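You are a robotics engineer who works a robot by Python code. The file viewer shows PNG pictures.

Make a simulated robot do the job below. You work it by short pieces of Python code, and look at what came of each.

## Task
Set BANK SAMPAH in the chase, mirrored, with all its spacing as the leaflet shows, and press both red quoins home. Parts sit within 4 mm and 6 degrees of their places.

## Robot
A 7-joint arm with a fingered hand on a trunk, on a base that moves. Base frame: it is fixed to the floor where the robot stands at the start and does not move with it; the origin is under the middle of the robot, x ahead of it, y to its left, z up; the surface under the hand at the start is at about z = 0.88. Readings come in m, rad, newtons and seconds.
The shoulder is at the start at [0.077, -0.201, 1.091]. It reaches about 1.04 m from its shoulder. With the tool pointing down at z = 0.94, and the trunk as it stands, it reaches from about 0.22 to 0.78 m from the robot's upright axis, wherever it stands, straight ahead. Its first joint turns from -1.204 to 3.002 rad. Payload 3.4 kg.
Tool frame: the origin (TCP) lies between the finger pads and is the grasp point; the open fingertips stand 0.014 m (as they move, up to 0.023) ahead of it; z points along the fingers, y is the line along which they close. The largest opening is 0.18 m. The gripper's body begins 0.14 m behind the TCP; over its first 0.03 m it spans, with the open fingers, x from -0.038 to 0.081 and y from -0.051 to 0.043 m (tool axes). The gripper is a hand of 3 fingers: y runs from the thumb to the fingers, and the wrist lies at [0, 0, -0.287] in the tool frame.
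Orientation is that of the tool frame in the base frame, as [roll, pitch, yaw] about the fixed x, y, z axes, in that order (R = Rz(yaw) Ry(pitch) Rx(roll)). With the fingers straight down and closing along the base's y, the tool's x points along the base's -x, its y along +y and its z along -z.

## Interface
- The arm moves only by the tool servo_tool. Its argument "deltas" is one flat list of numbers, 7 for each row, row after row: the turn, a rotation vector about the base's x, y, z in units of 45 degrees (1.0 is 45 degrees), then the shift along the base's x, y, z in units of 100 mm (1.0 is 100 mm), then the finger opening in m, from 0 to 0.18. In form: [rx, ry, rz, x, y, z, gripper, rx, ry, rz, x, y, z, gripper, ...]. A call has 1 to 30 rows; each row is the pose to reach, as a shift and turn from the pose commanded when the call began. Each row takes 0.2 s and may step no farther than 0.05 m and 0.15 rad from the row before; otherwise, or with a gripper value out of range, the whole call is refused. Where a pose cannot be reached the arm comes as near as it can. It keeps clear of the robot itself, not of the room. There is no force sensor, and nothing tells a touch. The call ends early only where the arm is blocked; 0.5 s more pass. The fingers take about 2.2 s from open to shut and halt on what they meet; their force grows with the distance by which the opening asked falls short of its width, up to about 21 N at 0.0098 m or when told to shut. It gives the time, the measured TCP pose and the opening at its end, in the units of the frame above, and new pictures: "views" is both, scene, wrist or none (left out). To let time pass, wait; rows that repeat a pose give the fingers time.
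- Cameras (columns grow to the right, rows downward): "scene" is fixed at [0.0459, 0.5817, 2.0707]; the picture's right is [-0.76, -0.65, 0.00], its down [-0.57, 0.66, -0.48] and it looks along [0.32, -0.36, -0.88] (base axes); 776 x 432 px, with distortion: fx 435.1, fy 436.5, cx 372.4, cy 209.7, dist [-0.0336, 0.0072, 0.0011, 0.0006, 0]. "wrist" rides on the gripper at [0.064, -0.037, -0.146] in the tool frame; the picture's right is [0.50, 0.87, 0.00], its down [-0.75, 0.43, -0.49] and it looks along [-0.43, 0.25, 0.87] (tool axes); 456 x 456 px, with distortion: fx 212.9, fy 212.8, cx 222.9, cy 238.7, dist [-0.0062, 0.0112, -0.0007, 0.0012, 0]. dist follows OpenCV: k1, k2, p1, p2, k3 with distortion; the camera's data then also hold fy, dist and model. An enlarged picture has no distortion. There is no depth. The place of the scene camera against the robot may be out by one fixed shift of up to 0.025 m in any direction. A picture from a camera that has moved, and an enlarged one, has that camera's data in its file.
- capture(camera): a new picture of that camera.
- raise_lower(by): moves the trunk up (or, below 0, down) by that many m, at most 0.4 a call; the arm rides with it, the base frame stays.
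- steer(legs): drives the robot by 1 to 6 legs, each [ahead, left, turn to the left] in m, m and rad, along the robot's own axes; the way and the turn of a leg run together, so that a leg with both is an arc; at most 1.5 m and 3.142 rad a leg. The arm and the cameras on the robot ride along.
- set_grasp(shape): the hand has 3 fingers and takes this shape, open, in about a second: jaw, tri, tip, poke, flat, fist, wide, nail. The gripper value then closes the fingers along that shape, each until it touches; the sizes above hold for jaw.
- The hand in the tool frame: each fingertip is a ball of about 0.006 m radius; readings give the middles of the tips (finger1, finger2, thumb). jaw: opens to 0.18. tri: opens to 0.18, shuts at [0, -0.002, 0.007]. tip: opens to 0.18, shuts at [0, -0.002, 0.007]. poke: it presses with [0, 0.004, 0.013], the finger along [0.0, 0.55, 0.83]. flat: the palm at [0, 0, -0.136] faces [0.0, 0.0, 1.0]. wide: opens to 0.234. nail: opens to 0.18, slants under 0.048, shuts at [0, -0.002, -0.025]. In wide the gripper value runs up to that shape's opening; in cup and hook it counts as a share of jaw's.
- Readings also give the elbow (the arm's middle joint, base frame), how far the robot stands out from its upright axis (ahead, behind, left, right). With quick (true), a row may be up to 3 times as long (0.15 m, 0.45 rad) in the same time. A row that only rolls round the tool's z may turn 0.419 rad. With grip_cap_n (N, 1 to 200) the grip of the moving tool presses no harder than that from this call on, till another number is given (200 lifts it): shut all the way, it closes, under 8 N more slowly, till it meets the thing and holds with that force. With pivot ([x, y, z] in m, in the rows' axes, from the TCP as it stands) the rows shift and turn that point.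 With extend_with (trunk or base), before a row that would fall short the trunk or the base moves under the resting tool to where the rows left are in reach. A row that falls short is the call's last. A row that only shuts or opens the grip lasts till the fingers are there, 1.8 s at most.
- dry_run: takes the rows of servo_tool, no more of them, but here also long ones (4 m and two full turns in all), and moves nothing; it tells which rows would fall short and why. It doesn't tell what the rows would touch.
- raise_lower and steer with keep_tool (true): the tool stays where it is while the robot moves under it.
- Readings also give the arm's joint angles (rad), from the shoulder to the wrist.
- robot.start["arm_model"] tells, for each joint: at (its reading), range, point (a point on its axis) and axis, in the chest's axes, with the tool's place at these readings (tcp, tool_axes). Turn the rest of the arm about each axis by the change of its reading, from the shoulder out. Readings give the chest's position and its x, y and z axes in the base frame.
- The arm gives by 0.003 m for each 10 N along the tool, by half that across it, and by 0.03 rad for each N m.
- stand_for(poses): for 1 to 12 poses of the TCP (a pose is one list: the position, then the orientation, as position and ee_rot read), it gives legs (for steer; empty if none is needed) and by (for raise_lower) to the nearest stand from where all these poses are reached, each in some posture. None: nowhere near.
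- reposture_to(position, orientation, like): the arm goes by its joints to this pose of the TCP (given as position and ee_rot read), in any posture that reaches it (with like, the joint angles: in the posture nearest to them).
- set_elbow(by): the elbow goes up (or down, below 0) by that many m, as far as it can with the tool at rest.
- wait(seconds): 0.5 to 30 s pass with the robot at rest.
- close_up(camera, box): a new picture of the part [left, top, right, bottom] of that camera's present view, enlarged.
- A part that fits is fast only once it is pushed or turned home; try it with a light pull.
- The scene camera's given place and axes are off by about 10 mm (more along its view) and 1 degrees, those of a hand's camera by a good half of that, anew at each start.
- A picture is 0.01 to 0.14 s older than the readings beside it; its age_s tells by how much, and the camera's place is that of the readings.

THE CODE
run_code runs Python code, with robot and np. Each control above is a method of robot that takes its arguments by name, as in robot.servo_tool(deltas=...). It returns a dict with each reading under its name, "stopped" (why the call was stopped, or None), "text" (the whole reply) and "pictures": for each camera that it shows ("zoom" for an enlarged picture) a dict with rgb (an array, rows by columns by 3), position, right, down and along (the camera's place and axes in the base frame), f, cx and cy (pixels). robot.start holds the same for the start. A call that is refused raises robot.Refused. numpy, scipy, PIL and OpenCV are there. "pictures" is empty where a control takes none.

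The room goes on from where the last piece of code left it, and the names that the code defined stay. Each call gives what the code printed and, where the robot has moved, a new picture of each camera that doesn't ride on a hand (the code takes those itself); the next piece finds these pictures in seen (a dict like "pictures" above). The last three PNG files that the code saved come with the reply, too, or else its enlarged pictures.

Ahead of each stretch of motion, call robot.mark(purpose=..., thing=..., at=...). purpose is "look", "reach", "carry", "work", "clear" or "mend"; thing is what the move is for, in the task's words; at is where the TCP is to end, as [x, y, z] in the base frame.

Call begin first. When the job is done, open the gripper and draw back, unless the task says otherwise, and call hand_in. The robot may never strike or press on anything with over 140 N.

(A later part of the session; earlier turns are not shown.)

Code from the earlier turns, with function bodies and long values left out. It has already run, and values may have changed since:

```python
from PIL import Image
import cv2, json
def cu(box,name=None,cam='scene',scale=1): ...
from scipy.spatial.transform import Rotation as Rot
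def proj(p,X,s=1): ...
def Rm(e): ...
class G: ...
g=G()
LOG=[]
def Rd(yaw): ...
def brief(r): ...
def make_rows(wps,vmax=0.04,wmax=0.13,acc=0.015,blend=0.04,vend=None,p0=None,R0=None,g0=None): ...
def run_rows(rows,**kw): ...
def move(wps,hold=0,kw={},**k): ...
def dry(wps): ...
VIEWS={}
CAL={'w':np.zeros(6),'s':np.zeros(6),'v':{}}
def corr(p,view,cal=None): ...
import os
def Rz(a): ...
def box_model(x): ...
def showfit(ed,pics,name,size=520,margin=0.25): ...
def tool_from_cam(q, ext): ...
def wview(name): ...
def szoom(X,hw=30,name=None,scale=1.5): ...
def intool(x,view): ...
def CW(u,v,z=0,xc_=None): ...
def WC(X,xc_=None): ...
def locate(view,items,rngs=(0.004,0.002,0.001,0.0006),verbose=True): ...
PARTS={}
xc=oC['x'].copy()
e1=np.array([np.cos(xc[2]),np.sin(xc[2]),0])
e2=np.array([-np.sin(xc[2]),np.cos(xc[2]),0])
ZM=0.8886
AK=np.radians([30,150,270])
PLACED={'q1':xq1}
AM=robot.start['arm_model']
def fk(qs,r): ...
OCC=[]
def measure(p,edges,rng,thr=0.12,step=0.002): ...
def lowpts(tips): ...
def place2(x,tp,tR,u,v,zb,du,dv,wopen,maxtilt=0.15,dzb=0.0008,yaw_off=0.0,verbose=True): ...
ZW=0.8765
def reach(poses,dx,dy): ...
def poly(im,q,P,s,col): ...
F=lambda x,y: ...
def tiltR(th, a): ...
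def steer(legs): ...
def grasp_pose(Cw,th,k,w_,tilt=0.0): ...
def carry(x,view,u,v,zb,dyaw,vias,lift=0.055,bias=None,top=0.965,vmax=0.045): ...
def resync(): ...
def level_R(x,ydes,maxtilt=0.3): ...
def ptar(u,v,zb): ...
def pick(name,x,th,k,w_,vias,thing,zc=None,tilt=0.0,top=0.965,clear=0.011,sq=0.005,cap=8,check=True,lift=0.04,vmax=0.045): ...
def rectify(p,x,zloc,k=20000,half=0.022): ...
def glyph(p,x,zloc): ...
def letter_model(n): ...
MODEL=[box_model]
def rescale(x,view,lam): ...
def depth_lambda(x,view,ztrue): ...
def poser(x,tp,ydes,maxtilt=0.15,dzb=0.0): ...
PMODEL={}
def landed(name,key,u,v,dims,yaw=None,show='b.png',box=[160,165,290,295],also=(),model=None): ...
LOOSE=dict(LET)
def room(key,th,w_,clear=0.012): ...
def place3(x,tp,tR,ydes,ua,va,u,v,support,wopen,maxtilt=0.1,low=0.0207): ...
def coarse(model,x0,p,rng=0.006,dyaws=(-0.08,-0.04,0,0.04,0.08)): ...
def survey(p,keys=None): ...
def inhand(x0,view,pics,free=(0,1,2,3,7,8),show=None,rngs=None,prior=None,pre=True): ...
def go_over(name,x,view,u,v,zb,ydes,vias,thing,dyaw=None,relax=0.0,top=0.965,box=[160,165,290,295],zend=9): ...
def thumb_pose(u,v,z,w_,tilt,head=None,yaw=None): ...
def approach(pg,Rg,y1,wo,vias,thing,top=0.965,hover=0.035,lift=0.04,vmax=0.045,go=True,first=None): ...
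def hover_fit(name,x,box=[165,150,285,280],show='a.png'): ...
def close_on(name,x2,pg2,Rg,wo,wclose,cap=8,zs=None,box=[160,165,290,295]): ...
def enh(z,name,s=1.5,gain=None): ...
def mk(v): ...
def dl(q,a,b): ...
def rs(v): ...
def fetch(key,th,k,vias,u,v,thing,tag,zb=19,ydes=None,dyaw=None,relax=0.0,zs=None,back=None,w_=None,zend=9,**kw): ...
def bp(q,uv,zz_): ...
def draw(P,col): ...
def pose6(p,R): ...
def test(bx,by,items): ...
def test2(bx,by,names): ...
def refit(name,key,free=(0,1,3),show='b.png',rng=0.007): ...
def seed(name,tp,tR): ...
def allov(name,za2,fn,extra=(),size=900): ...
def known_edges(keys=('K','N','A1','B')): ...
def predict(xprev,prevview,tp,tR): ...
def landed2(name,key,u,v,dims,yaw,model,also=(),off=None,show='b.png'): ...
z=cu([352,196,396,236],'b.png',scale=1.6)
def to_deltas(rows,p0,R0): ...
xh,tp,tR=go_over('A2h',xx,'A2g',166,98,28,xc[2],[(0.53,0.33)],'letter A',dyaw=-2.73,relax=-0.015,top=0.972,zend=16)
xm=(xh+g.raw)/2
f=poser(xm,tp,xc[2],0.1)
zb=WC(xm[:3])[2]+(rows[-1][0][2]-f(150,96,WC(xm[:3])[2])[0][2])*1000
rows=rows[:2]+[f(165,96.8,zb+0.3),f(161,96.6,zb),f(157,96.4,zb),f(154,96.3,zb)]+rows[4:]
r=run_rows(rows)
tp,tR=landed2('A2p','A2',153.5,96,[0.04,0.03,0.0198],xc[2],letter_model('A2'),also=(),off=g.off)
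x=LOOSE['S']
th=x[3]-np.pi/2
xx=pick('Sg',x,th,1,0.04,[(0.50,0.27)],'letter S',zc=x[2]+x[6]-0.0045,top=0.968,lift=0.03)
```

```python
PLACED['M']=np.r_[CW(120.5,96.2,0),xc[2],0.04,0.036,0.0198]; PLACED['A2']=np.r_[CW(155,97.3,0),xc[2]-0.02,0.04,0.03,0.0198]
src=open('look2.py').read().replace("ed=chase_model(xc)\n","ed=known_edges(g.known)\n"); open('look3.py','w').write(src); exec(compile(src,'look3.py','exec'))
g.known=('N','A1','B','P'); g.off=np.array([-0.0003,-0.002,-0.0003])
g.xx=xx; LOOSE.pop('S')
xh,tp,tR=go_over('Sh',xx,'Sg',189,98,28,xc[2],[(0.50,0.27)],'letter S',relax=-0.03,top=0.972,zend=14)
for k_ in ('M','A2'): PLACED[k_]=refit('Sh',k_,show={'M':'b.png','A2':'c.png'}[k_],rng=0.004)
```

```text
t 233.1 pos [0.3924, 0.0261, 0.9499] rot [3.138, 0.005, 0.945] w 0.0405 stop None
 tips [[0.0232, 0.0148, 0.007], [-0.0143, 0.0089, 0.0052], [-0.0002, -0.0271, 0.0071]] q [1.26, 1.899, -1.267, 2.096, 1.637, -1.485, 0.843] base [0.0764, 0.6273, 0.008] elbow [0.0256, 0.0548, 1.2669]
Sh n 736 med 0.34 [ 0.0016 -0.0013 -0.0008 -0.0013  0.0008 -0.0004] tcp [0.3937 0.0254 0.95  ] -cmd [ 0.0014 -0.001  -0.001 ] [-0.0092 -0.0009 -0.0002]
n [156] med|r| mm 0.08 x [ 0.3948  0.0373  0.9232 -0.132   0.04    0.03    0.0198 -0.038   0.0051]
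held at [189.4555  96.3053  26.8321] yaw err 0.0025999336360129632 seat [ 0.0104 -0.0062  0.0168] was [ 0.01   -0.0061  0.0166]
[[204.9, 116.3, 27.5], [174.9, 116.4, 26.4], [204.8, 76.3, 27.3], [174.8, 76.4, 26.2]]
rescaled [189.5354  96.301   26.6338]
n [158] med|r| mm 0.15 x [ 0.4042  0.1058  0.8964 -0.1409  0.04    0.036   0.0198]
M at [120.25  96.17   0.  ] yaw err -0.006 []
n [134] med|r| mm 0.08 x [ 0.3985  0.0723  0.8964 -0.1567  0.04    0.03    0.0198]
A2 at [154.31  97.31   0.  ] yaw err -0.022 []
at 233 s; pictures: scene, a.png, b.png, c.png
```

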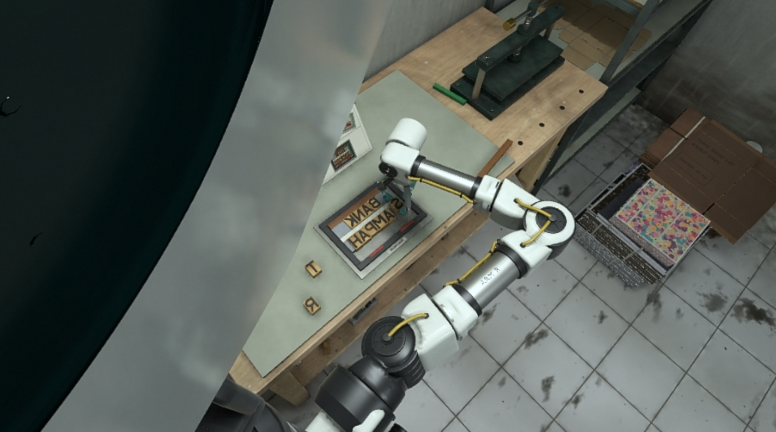

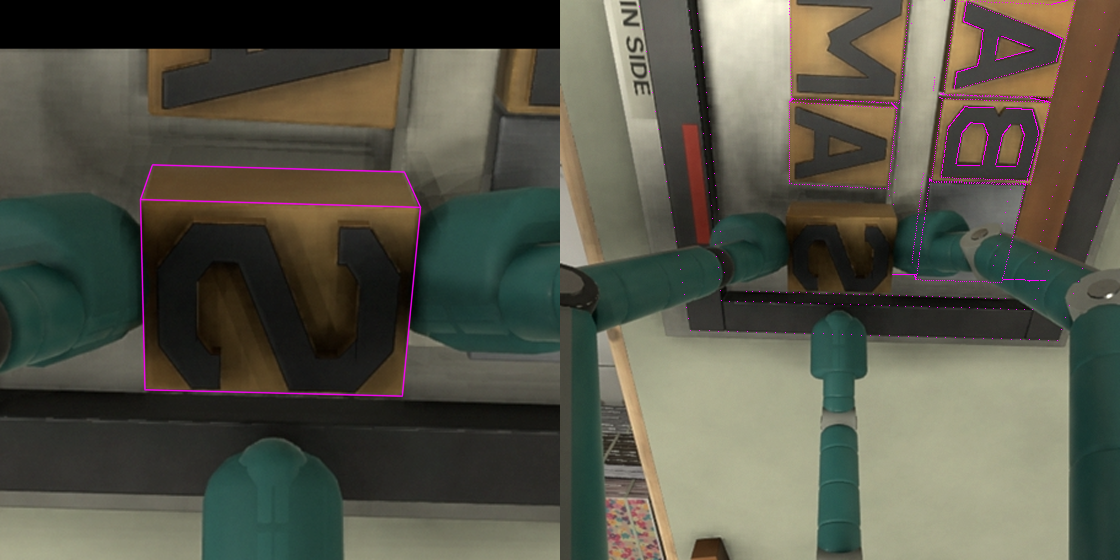

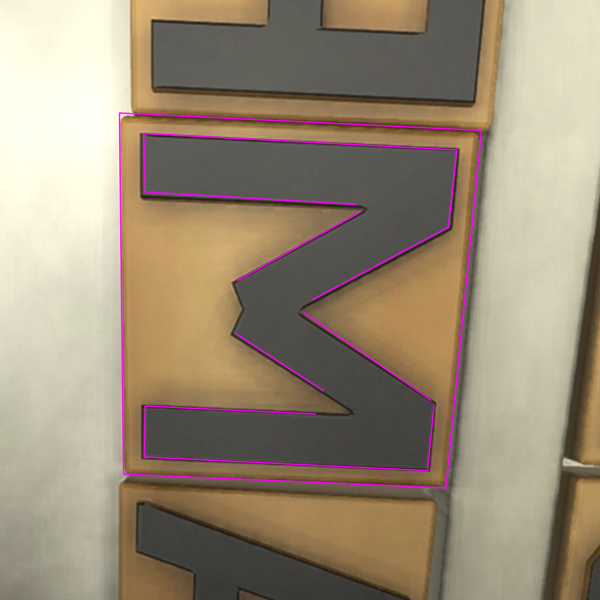

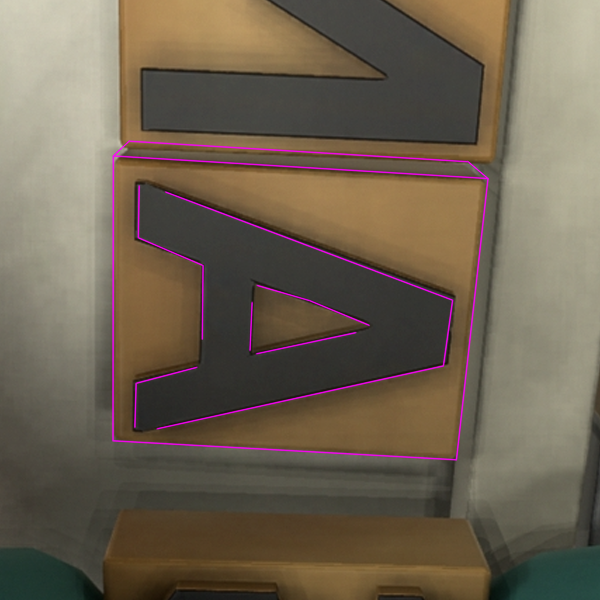

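```python
rows=place3(xh,tp,tR,xc[2],188,96.5,182.7,95.7,19.8,0.057)
robot.mark(purpose='carry',thing='letter S',at=list(map(float,rows[-1][0])))
r=run_rows(rows); brief(r)
g.off=tp-VIEWS['Sh']['cmd'][0]
def landed3(name,key,u,v,dims,yaw,model,also=(),off=None,show='b.png'):
    V=wview(name); za=cu([0,0,456,400],cam='wrist'); za2=cu([90,90,360,360],cam='wrist')
    PLACED[key]=np.r_[CW(u,v,0),yaw,dims]
    if model is not None: PMODEL[key]=model
    seed(name,g.p+(g.off if off is None else off),Rm(g.last['ee_rot']))
    OCC[:]=list(PLACED.values()); ed=known_edges(g.known); tp,tR=locate(name,[(za,ed),(za2,ed)],rngs=(0.003,0.002,0.001,0.0006)); OCC[:]=[]; ims=[]
    for k_ in (key,)+tuple(also):
        PLACED[k_]=refit(name,k_,show='tmp.png',rng=0.0048 if k_==key else 0.004); ims.append(cv2.resize(np.array(Image.open('tmp.png')),(450,450),interpolation=cv2.INTER_AREA)); os.remove('tmp.png')
    Image.fromarray(np.hstack(ims)).save(show); allov(name,za2,'a.png',size=800); return tp,tR
tp,tR=landed3('Sp','S',183.5,96,[0.04,0.03,0.0198],xc[2],letter_model('S'),also=('A2',))
```

```text
release height 13.5
t 235.7 pos [0.3922, 0.0308, 0.9369] rot [-3.134, -0.037, 0.946] w 0.0564 stop None
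 tips [[0.0299, 0.0177, 0.0082], [-0.0304, 0.0163, 0.0073], [-0.0001, -0.0352, 0.0072]] q [1.255, 1.906, -1.293, 2.086, 1.663, -1.435, 0.82] base [0.0764, 0.6273, 0.009] elbow [0.0206, 0.0563, 1.2706]
Sp n 757 med 0.31 [ 0.0007 -0.0011 -0.     -0.0024  0.0007 -0.0023] tcp [0.3938 0.0304 0.9376] -cmd [ 0.0002 -0.0021  0.0002] [-0.0053 -0.0058  0.0028]
n [115] med|r| mm 0.22 x [ 0.3949  0.0433  0.8964 -0.136   0.04    0.03    0.0198]
S at [183.46  96.98   0.  ] yaw err -0.001 []
n [134] med|r| mm 0.11 x [ 0.3983  0.0735  0.8964 -0.1331  0.04    0.03    0.0198]
A2 at [153.09  97.67   0.  ] yaw err 0.002 []
at 236 s; pictures: scene, b.png, a.png
```

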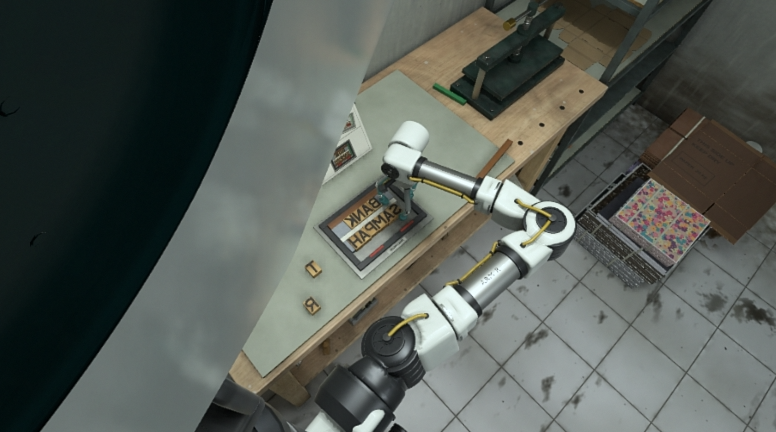

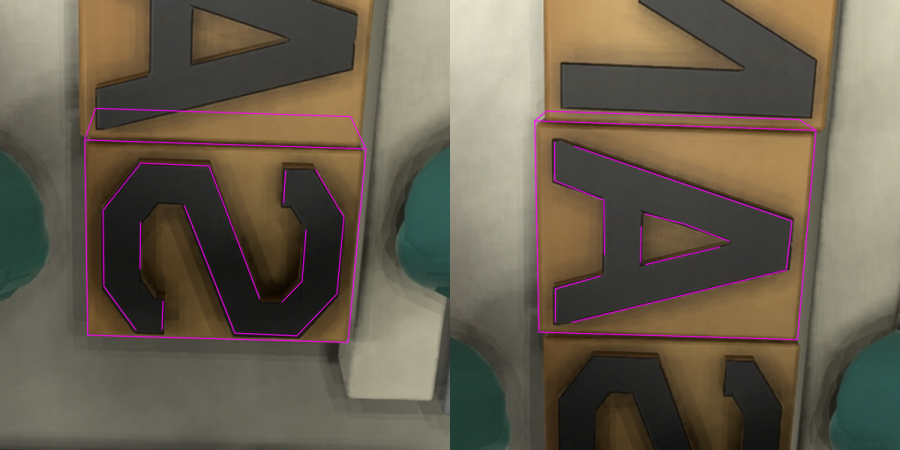

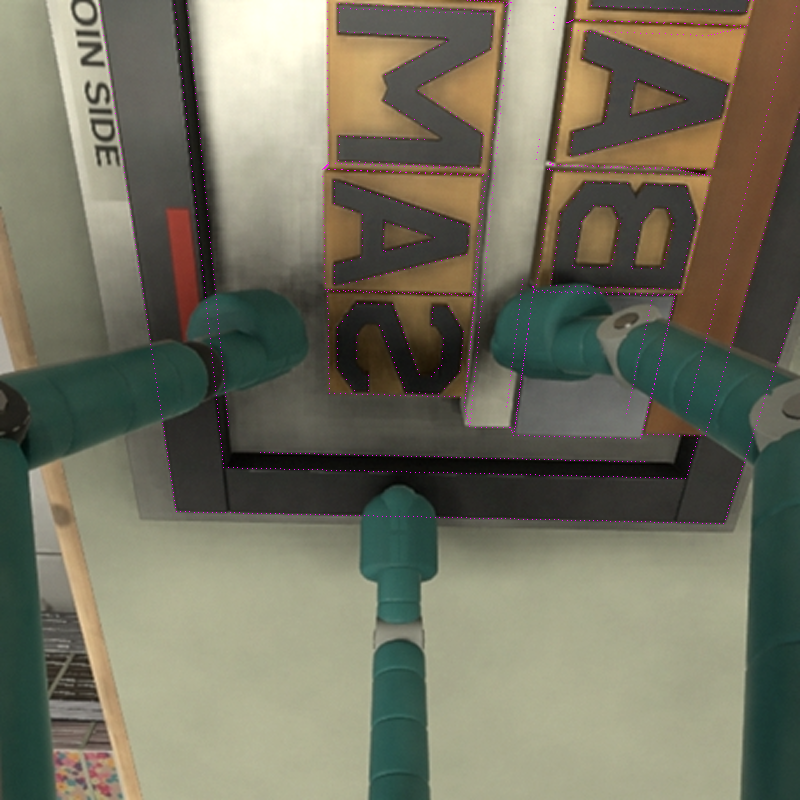

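```python
print({k:np.round(v,4) for k,v in PARTS.items()}); print(list(VIEWS.keys()))
qM=corr(VIEWS['Mv'],'Mv'); print(qM.keys())
def bpw(q,uv,zz_):
    return bp(q,uv,zz_)
for uv in [(247,563),(500,527)]: print(bp(qM,np.array(uv)/1.8,ZM))
# knuckles from the scene close-up at Mq
tpq,tRq=tool_from_cam(corr(VIEWS['Mq'],'Mq'),CAL['w']); qs=corr(z,'S')
def inplane(uv,i,off=0):
    d=np.array(qs['along'])+(uv[0]/1.6-qs['cx'])/qs['f']*np.array(qs['right'])+(uv[1]/1.6-qs['cy'])/qs['f']*np.array(qs['down']); o=tRq.T@(np.array(qs['position'])-tpq); d=tRq.T@d
    er=np.array([np.cos(AK[i]),np.sin(AK[i]),0]); et=np.array([-er[1],er[0],0]); t=(off*np.sign(o@et)-o@et)/(d@et); X=o+t*d; return np.round([X@er,X[2]],4)
print('finger2 knuckle',inplane((1040,367),1,0.009),'distal',inplane((960,490),1,0.008),'root',inplane((905,200),1,0.009))
print('thumb knuckle',inplane((340,510),2,0.009))
ims=[]
for n,V in VIEWS.items():
    q=corr(V,n); X=PARTS['t2'][:3]+[0,0,0.01]; 
    if (X-q['position'])@q['along']>0.05:
        uv=proj(q,X)[0]
        if 10<uv[0]<446 and 10<uv[1]<446: print(n,np.round(uv),round(float(np.linalg.norm(X-q['position'])),3),end=' | ')
```

```text
{'q1': array([ 0.6272, -0.245 ,  0.8886, -2.744 ,  0.045 ,  0.04  ,  0.015 ]), 'q2': array([ 0.6734, -0.4209,  0.8886, -1.4431,  0.045 ,  0.04  ,  0.015 ]), 't1': array([ 0.4969, -0.3414,  0.8885,  2.9889,  0.04  ,  0.012 ,  0.015 ]), 'reg': array([ 0.3885, -0.2526,  0.8885, -1.5393,  0.21  ,  0.014 ,  0.015 ]), 'bar2': array([ 0.2704, -0.3123,  0.8885, -1.5554,  0.21  ,  0.02  ,  0.015 ]), 't2': array([ 0.7878, -0.1904,  0.8886,  1.1664,  0.04  ,  0.012 ,  0.015 ]), 'green': array([ 0.5542, -0.4698,  0.8768, -3.1261,  0.1351,  0.0161,  0.015 ])}
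['W1', 'W2', 'W0', 'W3', 'W4', 'W5', 'W6', 'W7', 'W8', 'W9', 'W10', 'W11', 'W12', 'W13', 'W14', 'W15', 'W16', 'W17', 'W18', 'W19', 'W20', 'W21', 'W22', 'W23', 'W24', 'A1g', 'A1h', 'A1p', 'Bv', 'Bg', 'Bh', 'Bg2', 'Bh2', 'Bh3', 'Bp', 'Rv', 'Rg', 'Rh', 'Rp', 'Rq', 'Rq2', 'T1v', 'T1g', 'T1h', 'T1p', 'Pg', 'Ph', 'Pp', 'L0', 'Hv', 'Hg', 'Hh', 'Hp', 'A3v', 'A3g', 'A3h', 'A3i', 'A3p', 'Mv', 'Mg', 'Mh', 'Mp', 'Mq', 'Mp2', 'A2g', 'A2h', 'A2p', 'Sg', 'Sh', 'Sp']
dict_keys(['position', 'right', 'down', 'along', 'f', 'cx', 'cy', 'fy', 'dist', 'model', 'age_s', 'rgb', 'tcp', 'rot', 'cmd', 'tips'])
[0.6558 0.3155 0.8886]
[0.848  0.2904 0.8886]
finger2 knuckle [ 0.0666 -0.0719] distal [ 0.0555 -0.0224] root [ 0.0435 -0.1114]
thumb knuckle [ 0.0713 -0.0727]
W1 [166. 363.] 0.664 | W2 [341. 336.] 0.39 | W3 [364. 373.] 0.367 | W4 [310. 408.] 0.524 | W5 [306. 422.] 0.516 | W6 [300. 418.] 0.521 | W7 [334. 338.] 0.471 | W8 [340. 278.] 0.305 | W9 [275. 349.] 0.293 | W12 [202. 394.] 0.379 | W18 [334. 442.] 0.56 | W22 [198. 427.] 0.593 | W23 [182. 446.] 0.581 | Rh [342. 423.] 0.584 | Rp [347. 434.] 0.583 | Rq [296. 362.] 0.558 | Rq2 [295. 362.] 0.555 | T1h [439. 410.] 0.631 | Ph [345. 426.] 0.609 | Pp [350. 427.] 0.604 |
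at 236 s; pictures: none, as the robot has not moved
```

```python
zw=cu([370,110,470,210],'a.png',scale=2.0); qw=corr(zw,'S'); im=np.array(Image.open('a.png'))
P,R_=fk(np.array(g.last['joint angles']),g.last); print(np.round(P,4),tp)
def axes(qs,r):
    C=np.array(r['chest axes']).T; Rr=np.eye(3); out=[]
    for i in range(7):
        a=np.array(AM['axis'][i],float); a/=np.linalg.norm(a); out.append(C@Rr@a); Rr=Rr@Rot.from_rotvec(a*(qs[i]-AM['at'][i])).as_matrix()
    return np.array(out)
A_=axes(np.array(g.last['joint angles']),g.last); print(np.round(A_,3))
sh=tp-P[-1]; W=tp-tR[:,2]*0.287
def dr(X,col):
    uv=proj(qw,np.array(X))*2.0
    for a,b in zip(uv,uv[1:]): cv2.line(im,tuple(int(v) for v in a),tuple(int(v) for v in b),col,1,cv2.LINE_AA)
def circ(c,ax,r):
    a=np.cross(ax,[0.3,0.5,0.8]); a/=np.linalg.norm(a); b=np.cross(ax,a); return [c+r*(np.cos(t)*a+np.sin(t)*b) for t in np.linspace(0,2*np.pi,40)]
dr([tp,W-tR[:,2]*0.08],(255,0,0)); dr([W-A_[5]*0.1,W+A_[5]*0.1],(0,255,0)); dr([W,P[3]+sh],(0,0,255))
for s in np.arange(-0.1,0.101,0.02): dr(circ(W+A_[5]*s,A_[5],0.002),(0,255,0))
for zt,r_ in [(-0.14,0.05),(-0.187,0.04),(-0.24,0.04),(-0.33,0.04)]: dr(circ(tp+tR[:,2]*zt,tR[:,2],r_),(255,0,255))
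Image.fromarray(im).save('a.png')
for uv in [(617,5),(608,200),(597,330),(582,640),(574,800)]: print(bp(qM,np.array(uv)/1.8,ZW))
V=VIEWS['W9']; Image.fromarray(np.clip(V['rgb']*1.3,0,255).astype(np.uint8)).resize((912,912),Image.LANCZOS).save('b.png')
```

```text
[[0.1053 0.498  1.2257]
 [0.1057 0.4231 1.2252]
 [0.0707 0.3138 1.2378]
 [0.0193 0.0489 1.2652]
 [0.1365 0.0397 1.2547]
 [0.3847 0.0217 1.2261]
 [0.3858 0.0235 1.1712]
 [0.3901 0.0311 0.9391]] [0.3938 0.0304 0.9376]
[[ 0.004 -1.    -0.007]
 [-0.352  0.005 -0.936]
 [-0.304 -0.946  0.11 ]
 [ 0.096  0.084  0.992]
 [ 0.975  0.195 -0.111]
 [ 0.193 -0.981 -0.028]
 [ 0.019  0.033 -0.999]]
[0.9491 0.5414 0.8765]
[0.941  0.473  0.8765]
[0.9307 0.4093 0.8765]
[0.8932 0.1118 0.8765]
[ 0.8441 -0.2747  0.8765]
at 236 s; pictures: a.png, b.png
```

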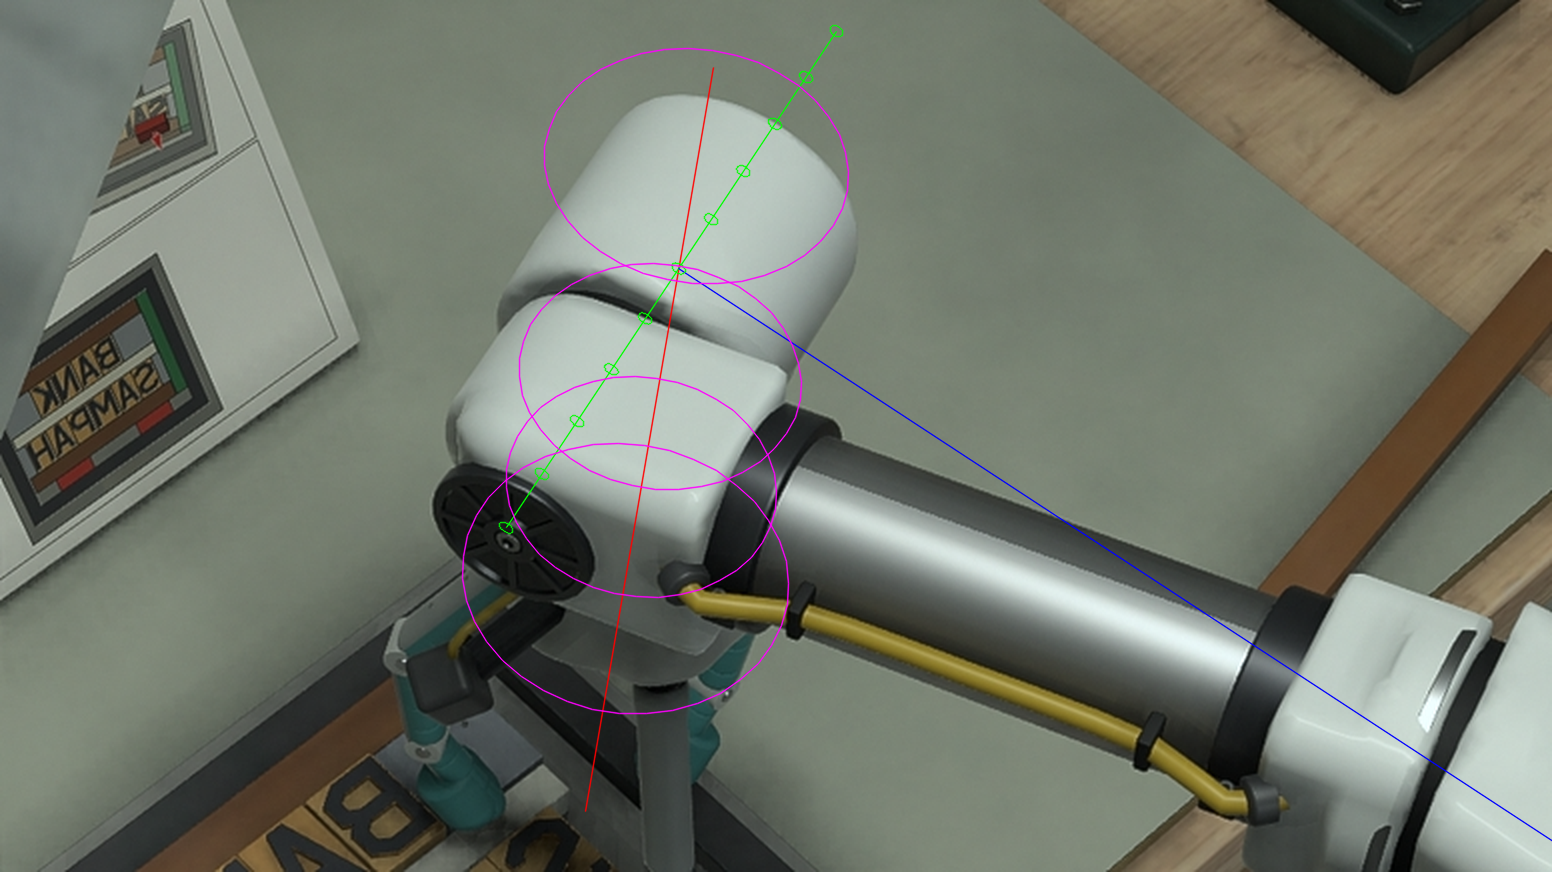

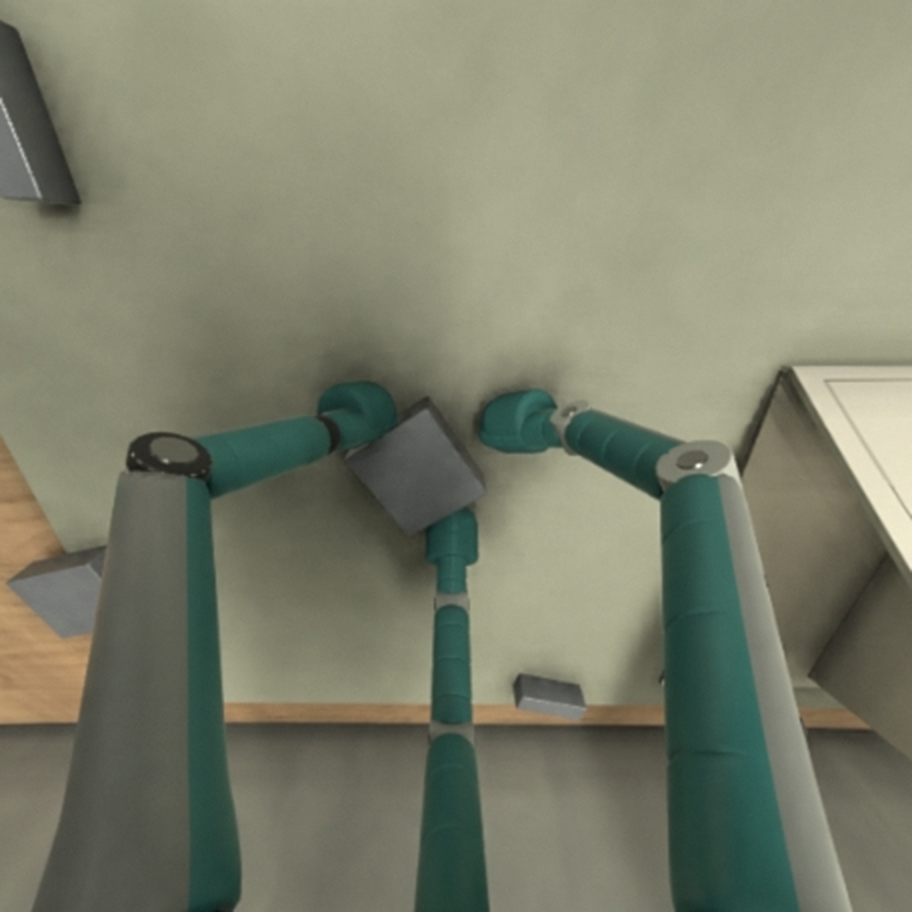

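```python
g.p=tp.copy()+np.array([0,0.001,0]); pu=np.array([0.515,-0.06,0.975])
wps=[(g.p+[0,0,0.032],None,None,0.025),(pu,Rd(2.1),0.036)]
print(dry(wps).split('\n')[0])
robot.mark(purpose='reach',thing='thin spacer',at=[0.79,-0.177,0.91])
r=move(wps,vmax=0.045,wmax=0.14); g.yaw=2.1; brief(r)
b=np.array(g.last['robot x, y, heading']); d=Rz(-b[2])[:2,:2]@(np.array([0.0,0.0])-b[:2]); print(d)
r=robot.steer(legs=[[float(d[0]),float(d[1]),0.0]],keep_tool=True); g.last=r; LOG.append(r['text']); print(r['text']); print(g.p,resync()[0])
```

```text
every row is in reach
t 238.7 pos [0.5162, -0.059, 0.9749] rot [3.137, 0.0, 2.102] w 0.037 stop None
 tips [[0.0215, 0.0116, 0.0068], [-0.0216, 0.0124, 0.007], [0.0003, -0.024, 0.0064]] q [1.26, 1.524, -1.089, 1.525, 1.543, -1.689, -0.531] base [0.0765, 0.6273, 0.009] elbow [0.1586, 0.0491, 1.2253]
[-0.0821 -0.6266]
time_s: 251.4
position: [0.5144, -0.0562, 0.9754]
ee_rot: [3.137, -0.001, 2.098]
grip_width: 0.037
shape: tip
fingertips: [[0.0215, 0.0116, 0.0068], [-0.0216, 0.0124, 0.007], [0.0003, -0.024, 0.0064]]
joint angles: [1.44, 0.585, -1.26, 2.039, 1.524, -1.826, 0.897]
elbow: [0.3614, -0.3765, 1.1779]
trunk travel left (down, up): [-0.333, 0.209]
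robot x, y, heading: [-0.0064, 0.0105, 0.004]
stands out: [0.587, 0.275, 0.257, 0.468]
chest position: [0.0108, 0.0037, 1.2272]
chest axes: [[0.9988, 0.0017, -0.0498], [-0.0016, 1.0, 0.0038], [0.0499, -0.0037, 0.9987]]
[ 0.515 -0.06   0.975] [ 0.5127 -0.0567  0.9747]
at 251 s; pictures: scene
```

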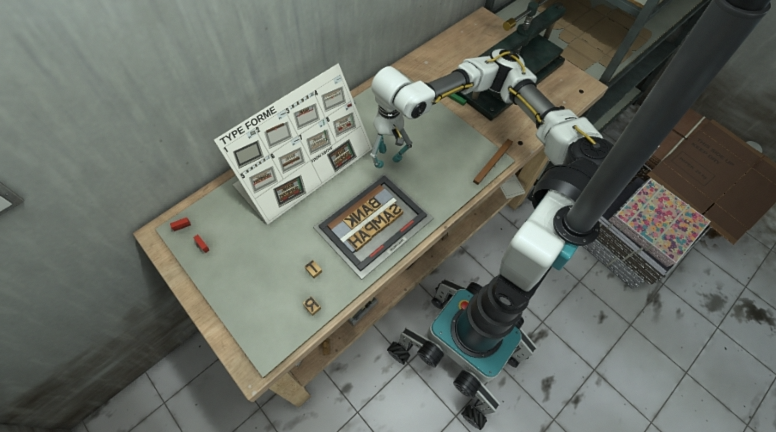

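```python
zs=cu([318,172,408,242],'a.png',scale=1.6); survey(corr(zs,'S'),keys=['K','N','A1','B','H','A3','P','M','A2','S'])
QS={k:szoom(np.r_[LOOSE[k][:2],0.9],hw=16) for k in ('Q1','Q2')}
V=wview('R0'); za=cu([0,0,456,456],cam='wrist'); enh(za,'b.png',1.9)
OCC[:]=list(PLACED.values()); seed('R0',np.array([0.5135,-0.0565,0.975]),Rm(g.last['ee_rot'])); tp,tR=locate('R0',[(za,known_edges(g.known))],rngs=(0.004,0.002,0.001,0.0006)); OCC[:]=[]
allov('R0',za,'c.png',extra=[PARTS['t2']])
```

```text
K [60.2 40.4] 0.000 | N [90.  40.5] 0.010 | A1 [120.   40.5] 0.012 | B [151.5  40.5] 0.003 | H [27.3 98.1] 0.002 | A3 [57.3 97.4] -0.008 | P [87.6 95.2] -0.000 | M [120.4  96.6] -0.007 | A2 [152.9  97.9] 0.001 | S [183.3  97.4] -0.003 | 
R0 n 306 med 0.30 [-0.0013  0.     -0.     -0.      0.0073 -0.0001] tcp [ 0.5135 -0.0573  0.975 ] -cmd [-0.0015  0.0027 -0.    ] [ 0.0087 -0.0052  0.0008]
at 251 s; pictures: a.png, b.png, c.png
```

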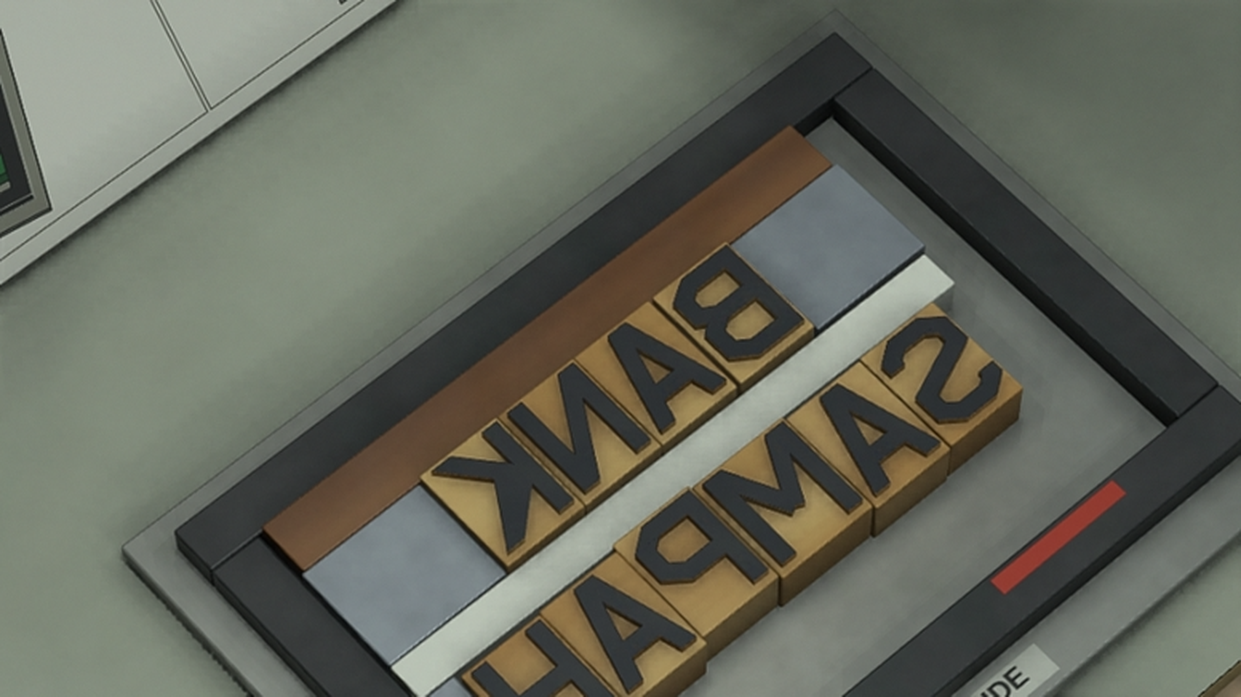

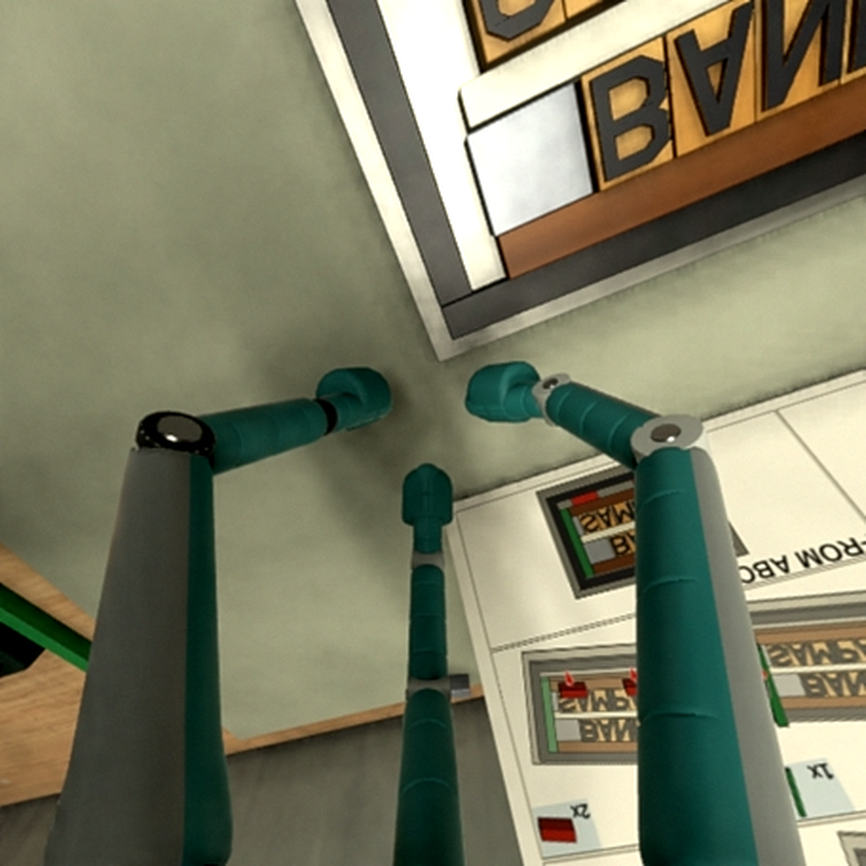

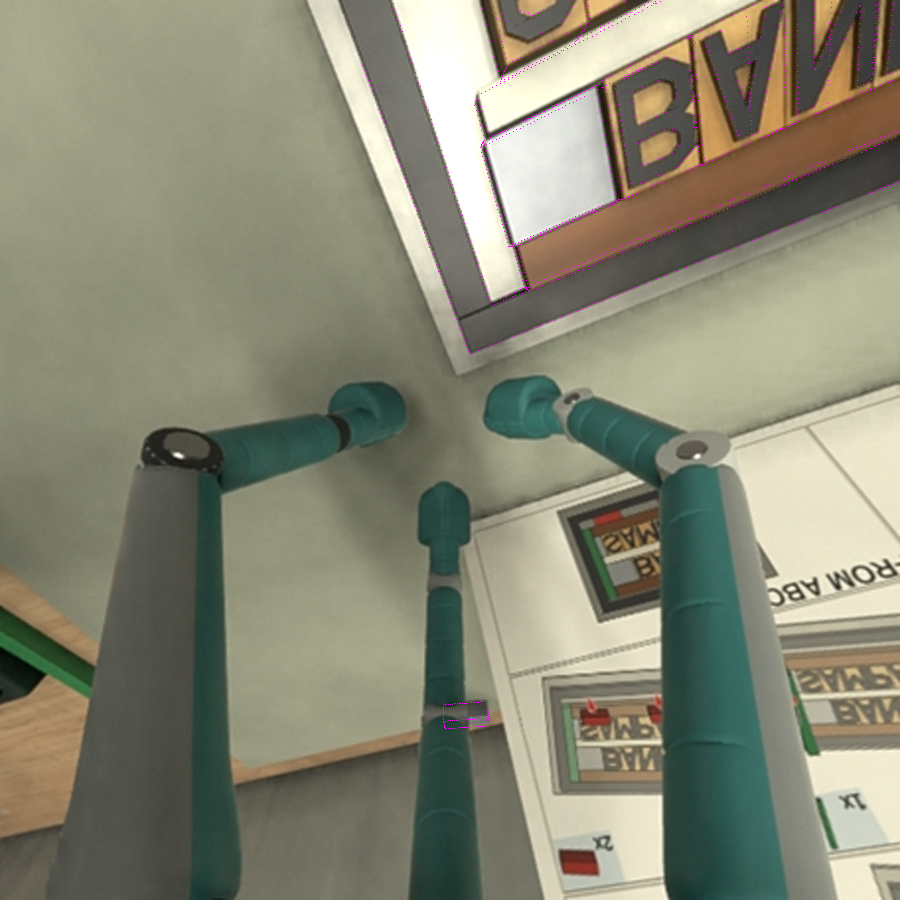

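```python
q9=corr(VIEWS['W9'],'W9'); q0=corr(VIEWS['R0'],'R0')
for uv in [(230,725),(400,726),(600,727),(660,728)]: print('W9',bp(q9,np.array(uv)/2,ZW),bp(q9,(np.array(uv)-[0,22])/2,ZM))
zz=cu([110,340,270,420],cam='wrist'); enh(zz,'a.png',2.5); print(zz['rgb'].shape)
for uv in [(240,750),(400,715),(480,697)]: print('R0',bp(q0,np.array(uv)/1.9,ZW))
x=PARTS['t2']; ax=np.array([np.cos(x[3]),np.sin(x[3]),0])
def hand_pts(p,R,w_):
    rk=0.067+(w_-0.045)*0.4; out={}
    for i in range(3): out['kn%d'%i]=(p+R@np.array([rk*np.cos(AK[i]),rk*np.sin(AK[i]),-0.072]),0.011)
    out['palm']=(p+R@np.array([0,0,-0.14]),0.052); out['neck']=(p+R@np.array([0,0,-0.22]),0.045); out['cam']=(p+R@np.array([0.064,-0.037,-0.15]),0.02); out['wrist']=(p+R@np.array([0,0,-0.287]),0.055); return out
def segd(X,A,B):
    t=np.clip((X-A)@(B-A)/((B-A)@(B-A)),0,1); return np.linalg.norm(X-A-t*(B-A))
AP=np.array([0.749,-0.119,1.154]); FF=np.array([0.599,-0.096,ZM]); BF=np.array([0.791,-0.122,ZM])
def clear(p,R,w_):
    return {k:(round(min(segd(X,FF,AP),segd(X,BF,AP),segd(X,AP,AP+e2*0.4))-r_,3),round(float((np.array([0.8441,-0.2747,0])-X)@e1)-r_,3)) for k,(X,r_) in hand_pts(p,R,w_).items()}
Cw=np.r_[x[:2],ZM+0.0112]+ax*0.011
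pg,Rg,wc=grasp_pose(Cw,x[3],1,0.012,0.22); print(pg,wc,clear(pg,Rg,0.03))
```

```text
W9 [ 0.8229 -0.4133  0.8765] [ 0.7812 -0.3914  0.8886]
W9 [ 0.8395 -0.293   0.8765] [ 0.7961 -0.2838  0.8886]
W9 [ 0.859  -0.1513  0.8765] [ 0.8135 -0.157   0.8886]
W9 [ 0.8657 -0.1087  0.8765] [ 0.8195 -0.1189  0.8886]
(456, 456, 3)
R0 [ 0.8051 -0.4716  0.8765]
R0 [ 0.8371 -0.2719  0.8765]
R0 [ 0.8506 -0.1819  0.8765]
[ 0.7935 -0.1772  0.9118] 0.011671361036774658 {'kn0': (np.float64(0.081), 0.115), 'kn1': (np.float64(0.029), 0.041), 'kn2': (np.float64(0.116), 0.013), 'palm': (np.float64(0.034), 0.019), 'neck': (np.float64(0.059), 0.031), 'cam': (np.float64(0.134), 0.071), 'wrist': (np.float64(0.068), 0.025)}
at 251 s; pictures: a.png
```

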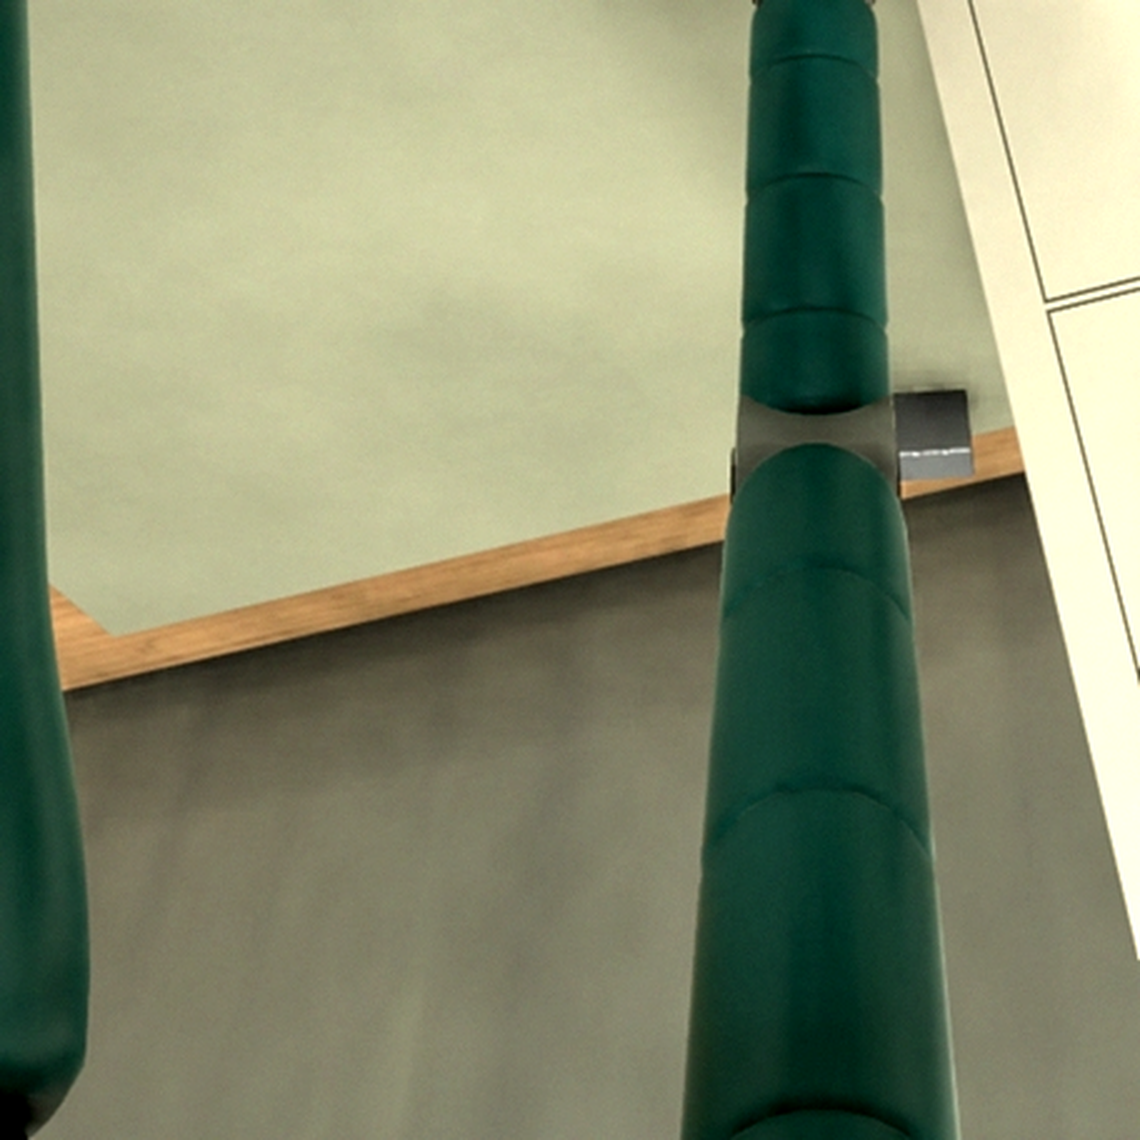

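```python
g.p=np.array([0.5133,-0.057,0.975]); y1=x[3]+AK[1]; T1=Rot.from_matrix(Rg@Rd(y1).T).as_rotvec()
Rs_=lambda s,yw:Rot.from_rotvec(T1*s).as_matrix()@Rd(yw)
wo=0.028; ph=pg+np.array([0,0,0.024])-ax*0.003
wps=[(np.array([0.585,-0.20,0.972]),Rs_(0.35,2.95),wo),(np.array([0.715,-0.235,0.96]),Rs_(0.9,y1),wo),(np.array([0.778,-0.205,0.95]),Rg,wo,0.03),(ph,Rg,wo,0.015)]
rows=make_rows(wps,vmax=0.045,wmax=0.14)
worst={}
for p_,R_,w_ in rows+[(pg,Rg,wo)]:
    for k,(a,b_) in clear(p_,R_,w_).items(): worst[k]=(min(a,worst.get(k,(9,9))[0]),min(b_,worst.get(k,(9,9))[1]))
print(len(rows),worst); t=dry(wps+[(pg,Rg,wo)]); print(t)
if 'every row' in t and min(min(v) for v in worst.values())>0.009:
    robot.mark(purpose='reach',thing='thin spacer',at=list(map(float,pg)))
    r=run_rows(rows+[rows[-1]]); g.yaw=y1; brief(r); MODEL[0]=box_model
    x2,tp,tR=hover_fit('T2v',x); d=(x2[:2]-x[:2]); print(x2,tp-g.p,Rot.from_matrix(tR@Rg.T).as_rotvec())
    za=cu([0,0,456,456],cam='wrist'); enh(za,'b.png',1.8); zs=cu([290,20,440,130],'c.png',scale=1.6)
```

```text
19 {'kn0': (np.float64(0.08), 0.114), 'kn1': (np.float64(0.029), 0.041), 'kn2': (np.float64(0.116), 0.014), 'palm': (np.float64(0.034), 0.019), 'neck': (np.float64(0.059), 0.031), 'cam': (np.float64(0.134), 0.071), 'wrist': (np.float64(0.068), 0.025)}
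every row is in reach
fingertips at the last pose, as now bent (base frame): [[0.769, -0.179, 0.902], [0.803, -0.154, 0.91], [0.808, -0.194, 0.902]]
t 256.8 pos [0.7918, -0.1801, 0.9343] rot [3.023, 0.192, -2.513] w 0.0278 stop None
 tips [[0.0168, 0.0101, 0.0072], [-0.0181, 0.0101, 0.0064], [-0.0003, -0.0218, 0.0074]] q [1.517, 0.342, -1.297, 0.782, 1.487, -1.508, -1.792] base [-0.0064, 0.0106, 0.004] elbow [0.3984, -0.2896, 1.1991]
n [67] med|r| mm 0.04 x [ 0.7849 -0.1881  0.8886  1.1605  0.04    0.012   0.015   0.      0.    ]
fit-known [-0.0029  0.0023  0.     -0.0059] tp-cmd [-0.003  -0.0005 -0.0014]
[ 0.7849 -0.1881  0.8886  1.1605  0.04    0.012   0.015 ] [-0.003  -0.0005 -0.0014] [ 0.0079  0.0027 -0.0011]
at 257 s; pictures: scene, a.png, b.png, c.png
```

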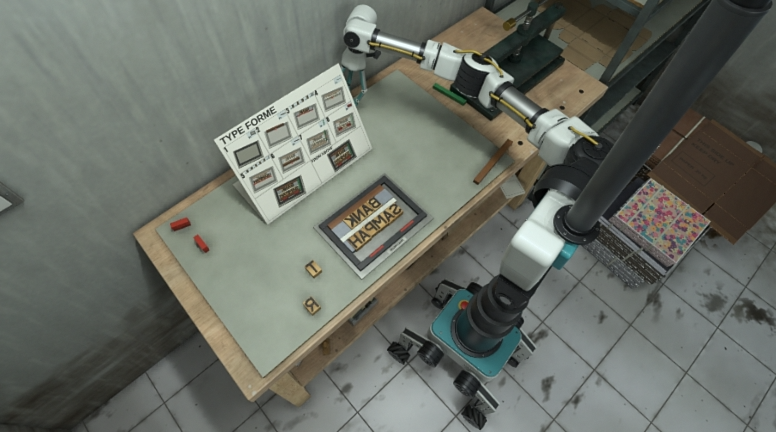

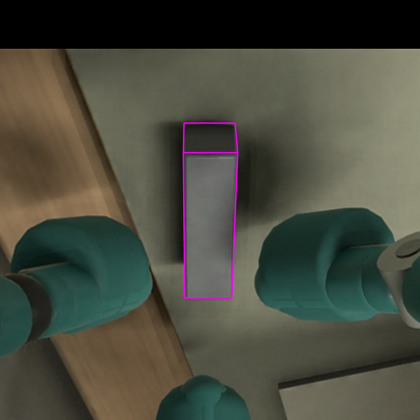

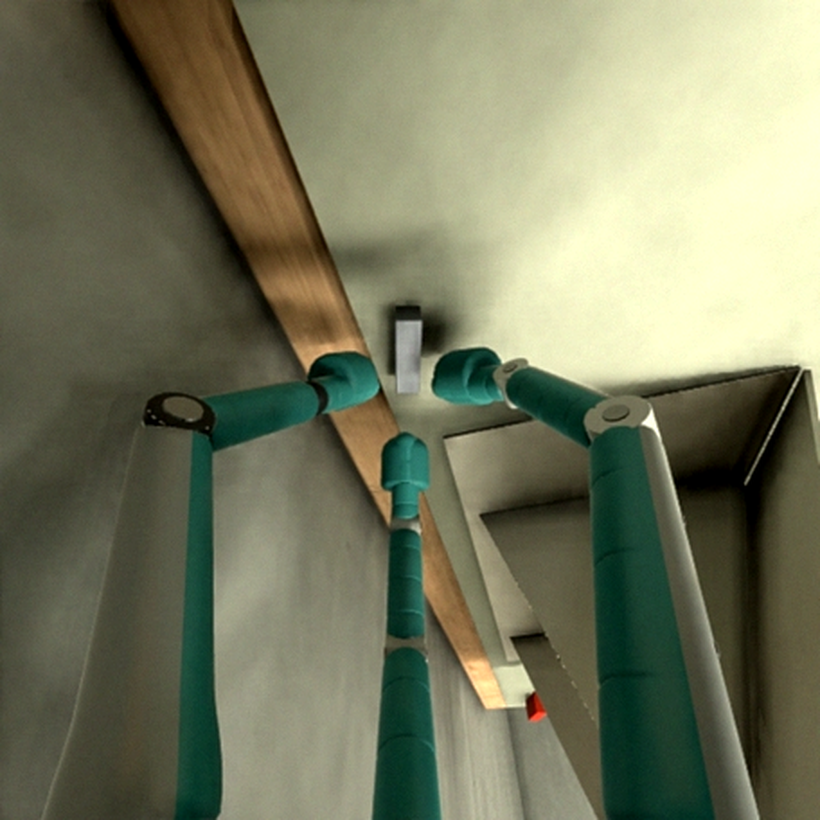

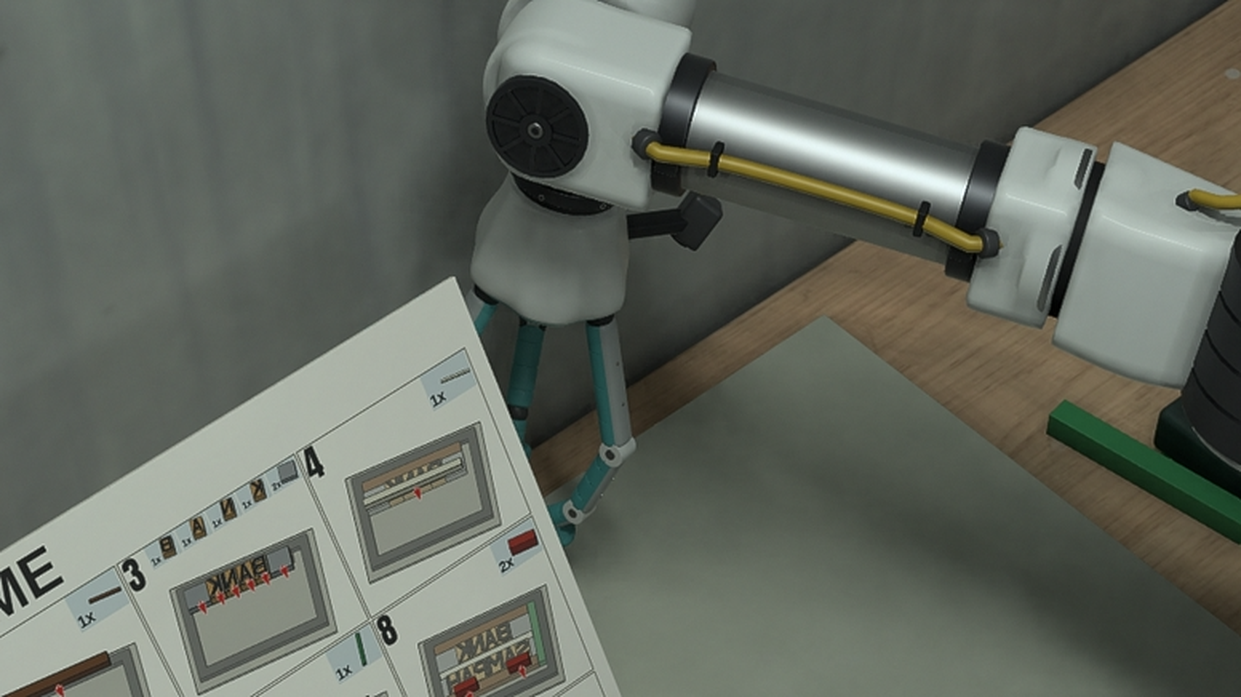

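```python
d=(x2[:2]-x[:2])-(tp-g.p)[:2]; pg2=pg+np.r_[d,0.0008]; g.wc=wc; print(clear(pg2,Rg,wo))
rows=make_rows([(pg2+[0,0,0.012],Rg,wo),(pg2,Rg,wo,0.012)]); rows+=[rows[-1],(pg2,Rg,wc-0.005),(pg2,Rg,wc-0.005)]
r=run_rows(rows,grip_cap_n=8); brief(r)
V=wview('T2g'); z=cu([165,170,285,290],cam='wrist'); xx=inhand(x2,'T2g',[corr(z,'T2g')],free=(0,1,3)); print('seat',intool(xx,'T2g')[0]); showfit(box_model(xx),[corr(z,'T2g')],'c.png',size=600,margin=0.7)
```

```text
{'kn0': (np.float64(0.078), 0.115), 'kn1': (np.float64(0.028), 0.041), 'kn2': (np.float64(0.113), 0.014), 'palm': (np.float64(0.032), 0.02), 'neck': (np.float64(0.056), 0.031), 'cam': (np.float64(0.131), 0.071), 'wrist': (np.float64(0.066), 0.025)}
t 259.2 pos [0.7937, -0.1741, 0.9113] rot [3.023, 0.192, -2.513] w 0.0121 stop None
 tips [[0.0088, 0.0072, 0.0053], [-0.0057, 0.0033, 0.0062], [0.0002, -0.0125, 0.0073]] q [1.489, 0.321, -1.297, 0.754, 1.473, -1.477, -1.806] base [-0.0064, 0.0106, 0.004] elbow [0.3999, -0.2814, 1.1911]
n [41] med|r| mm 0.06 x [ 0.7884 -0.1886  0.8886  1.1322  0.04    0.012   0.015   0.      0.    ]
seat [ 0.0149 -0.0084  0.0127]
at 259 s; pictures: scene, c.png
```

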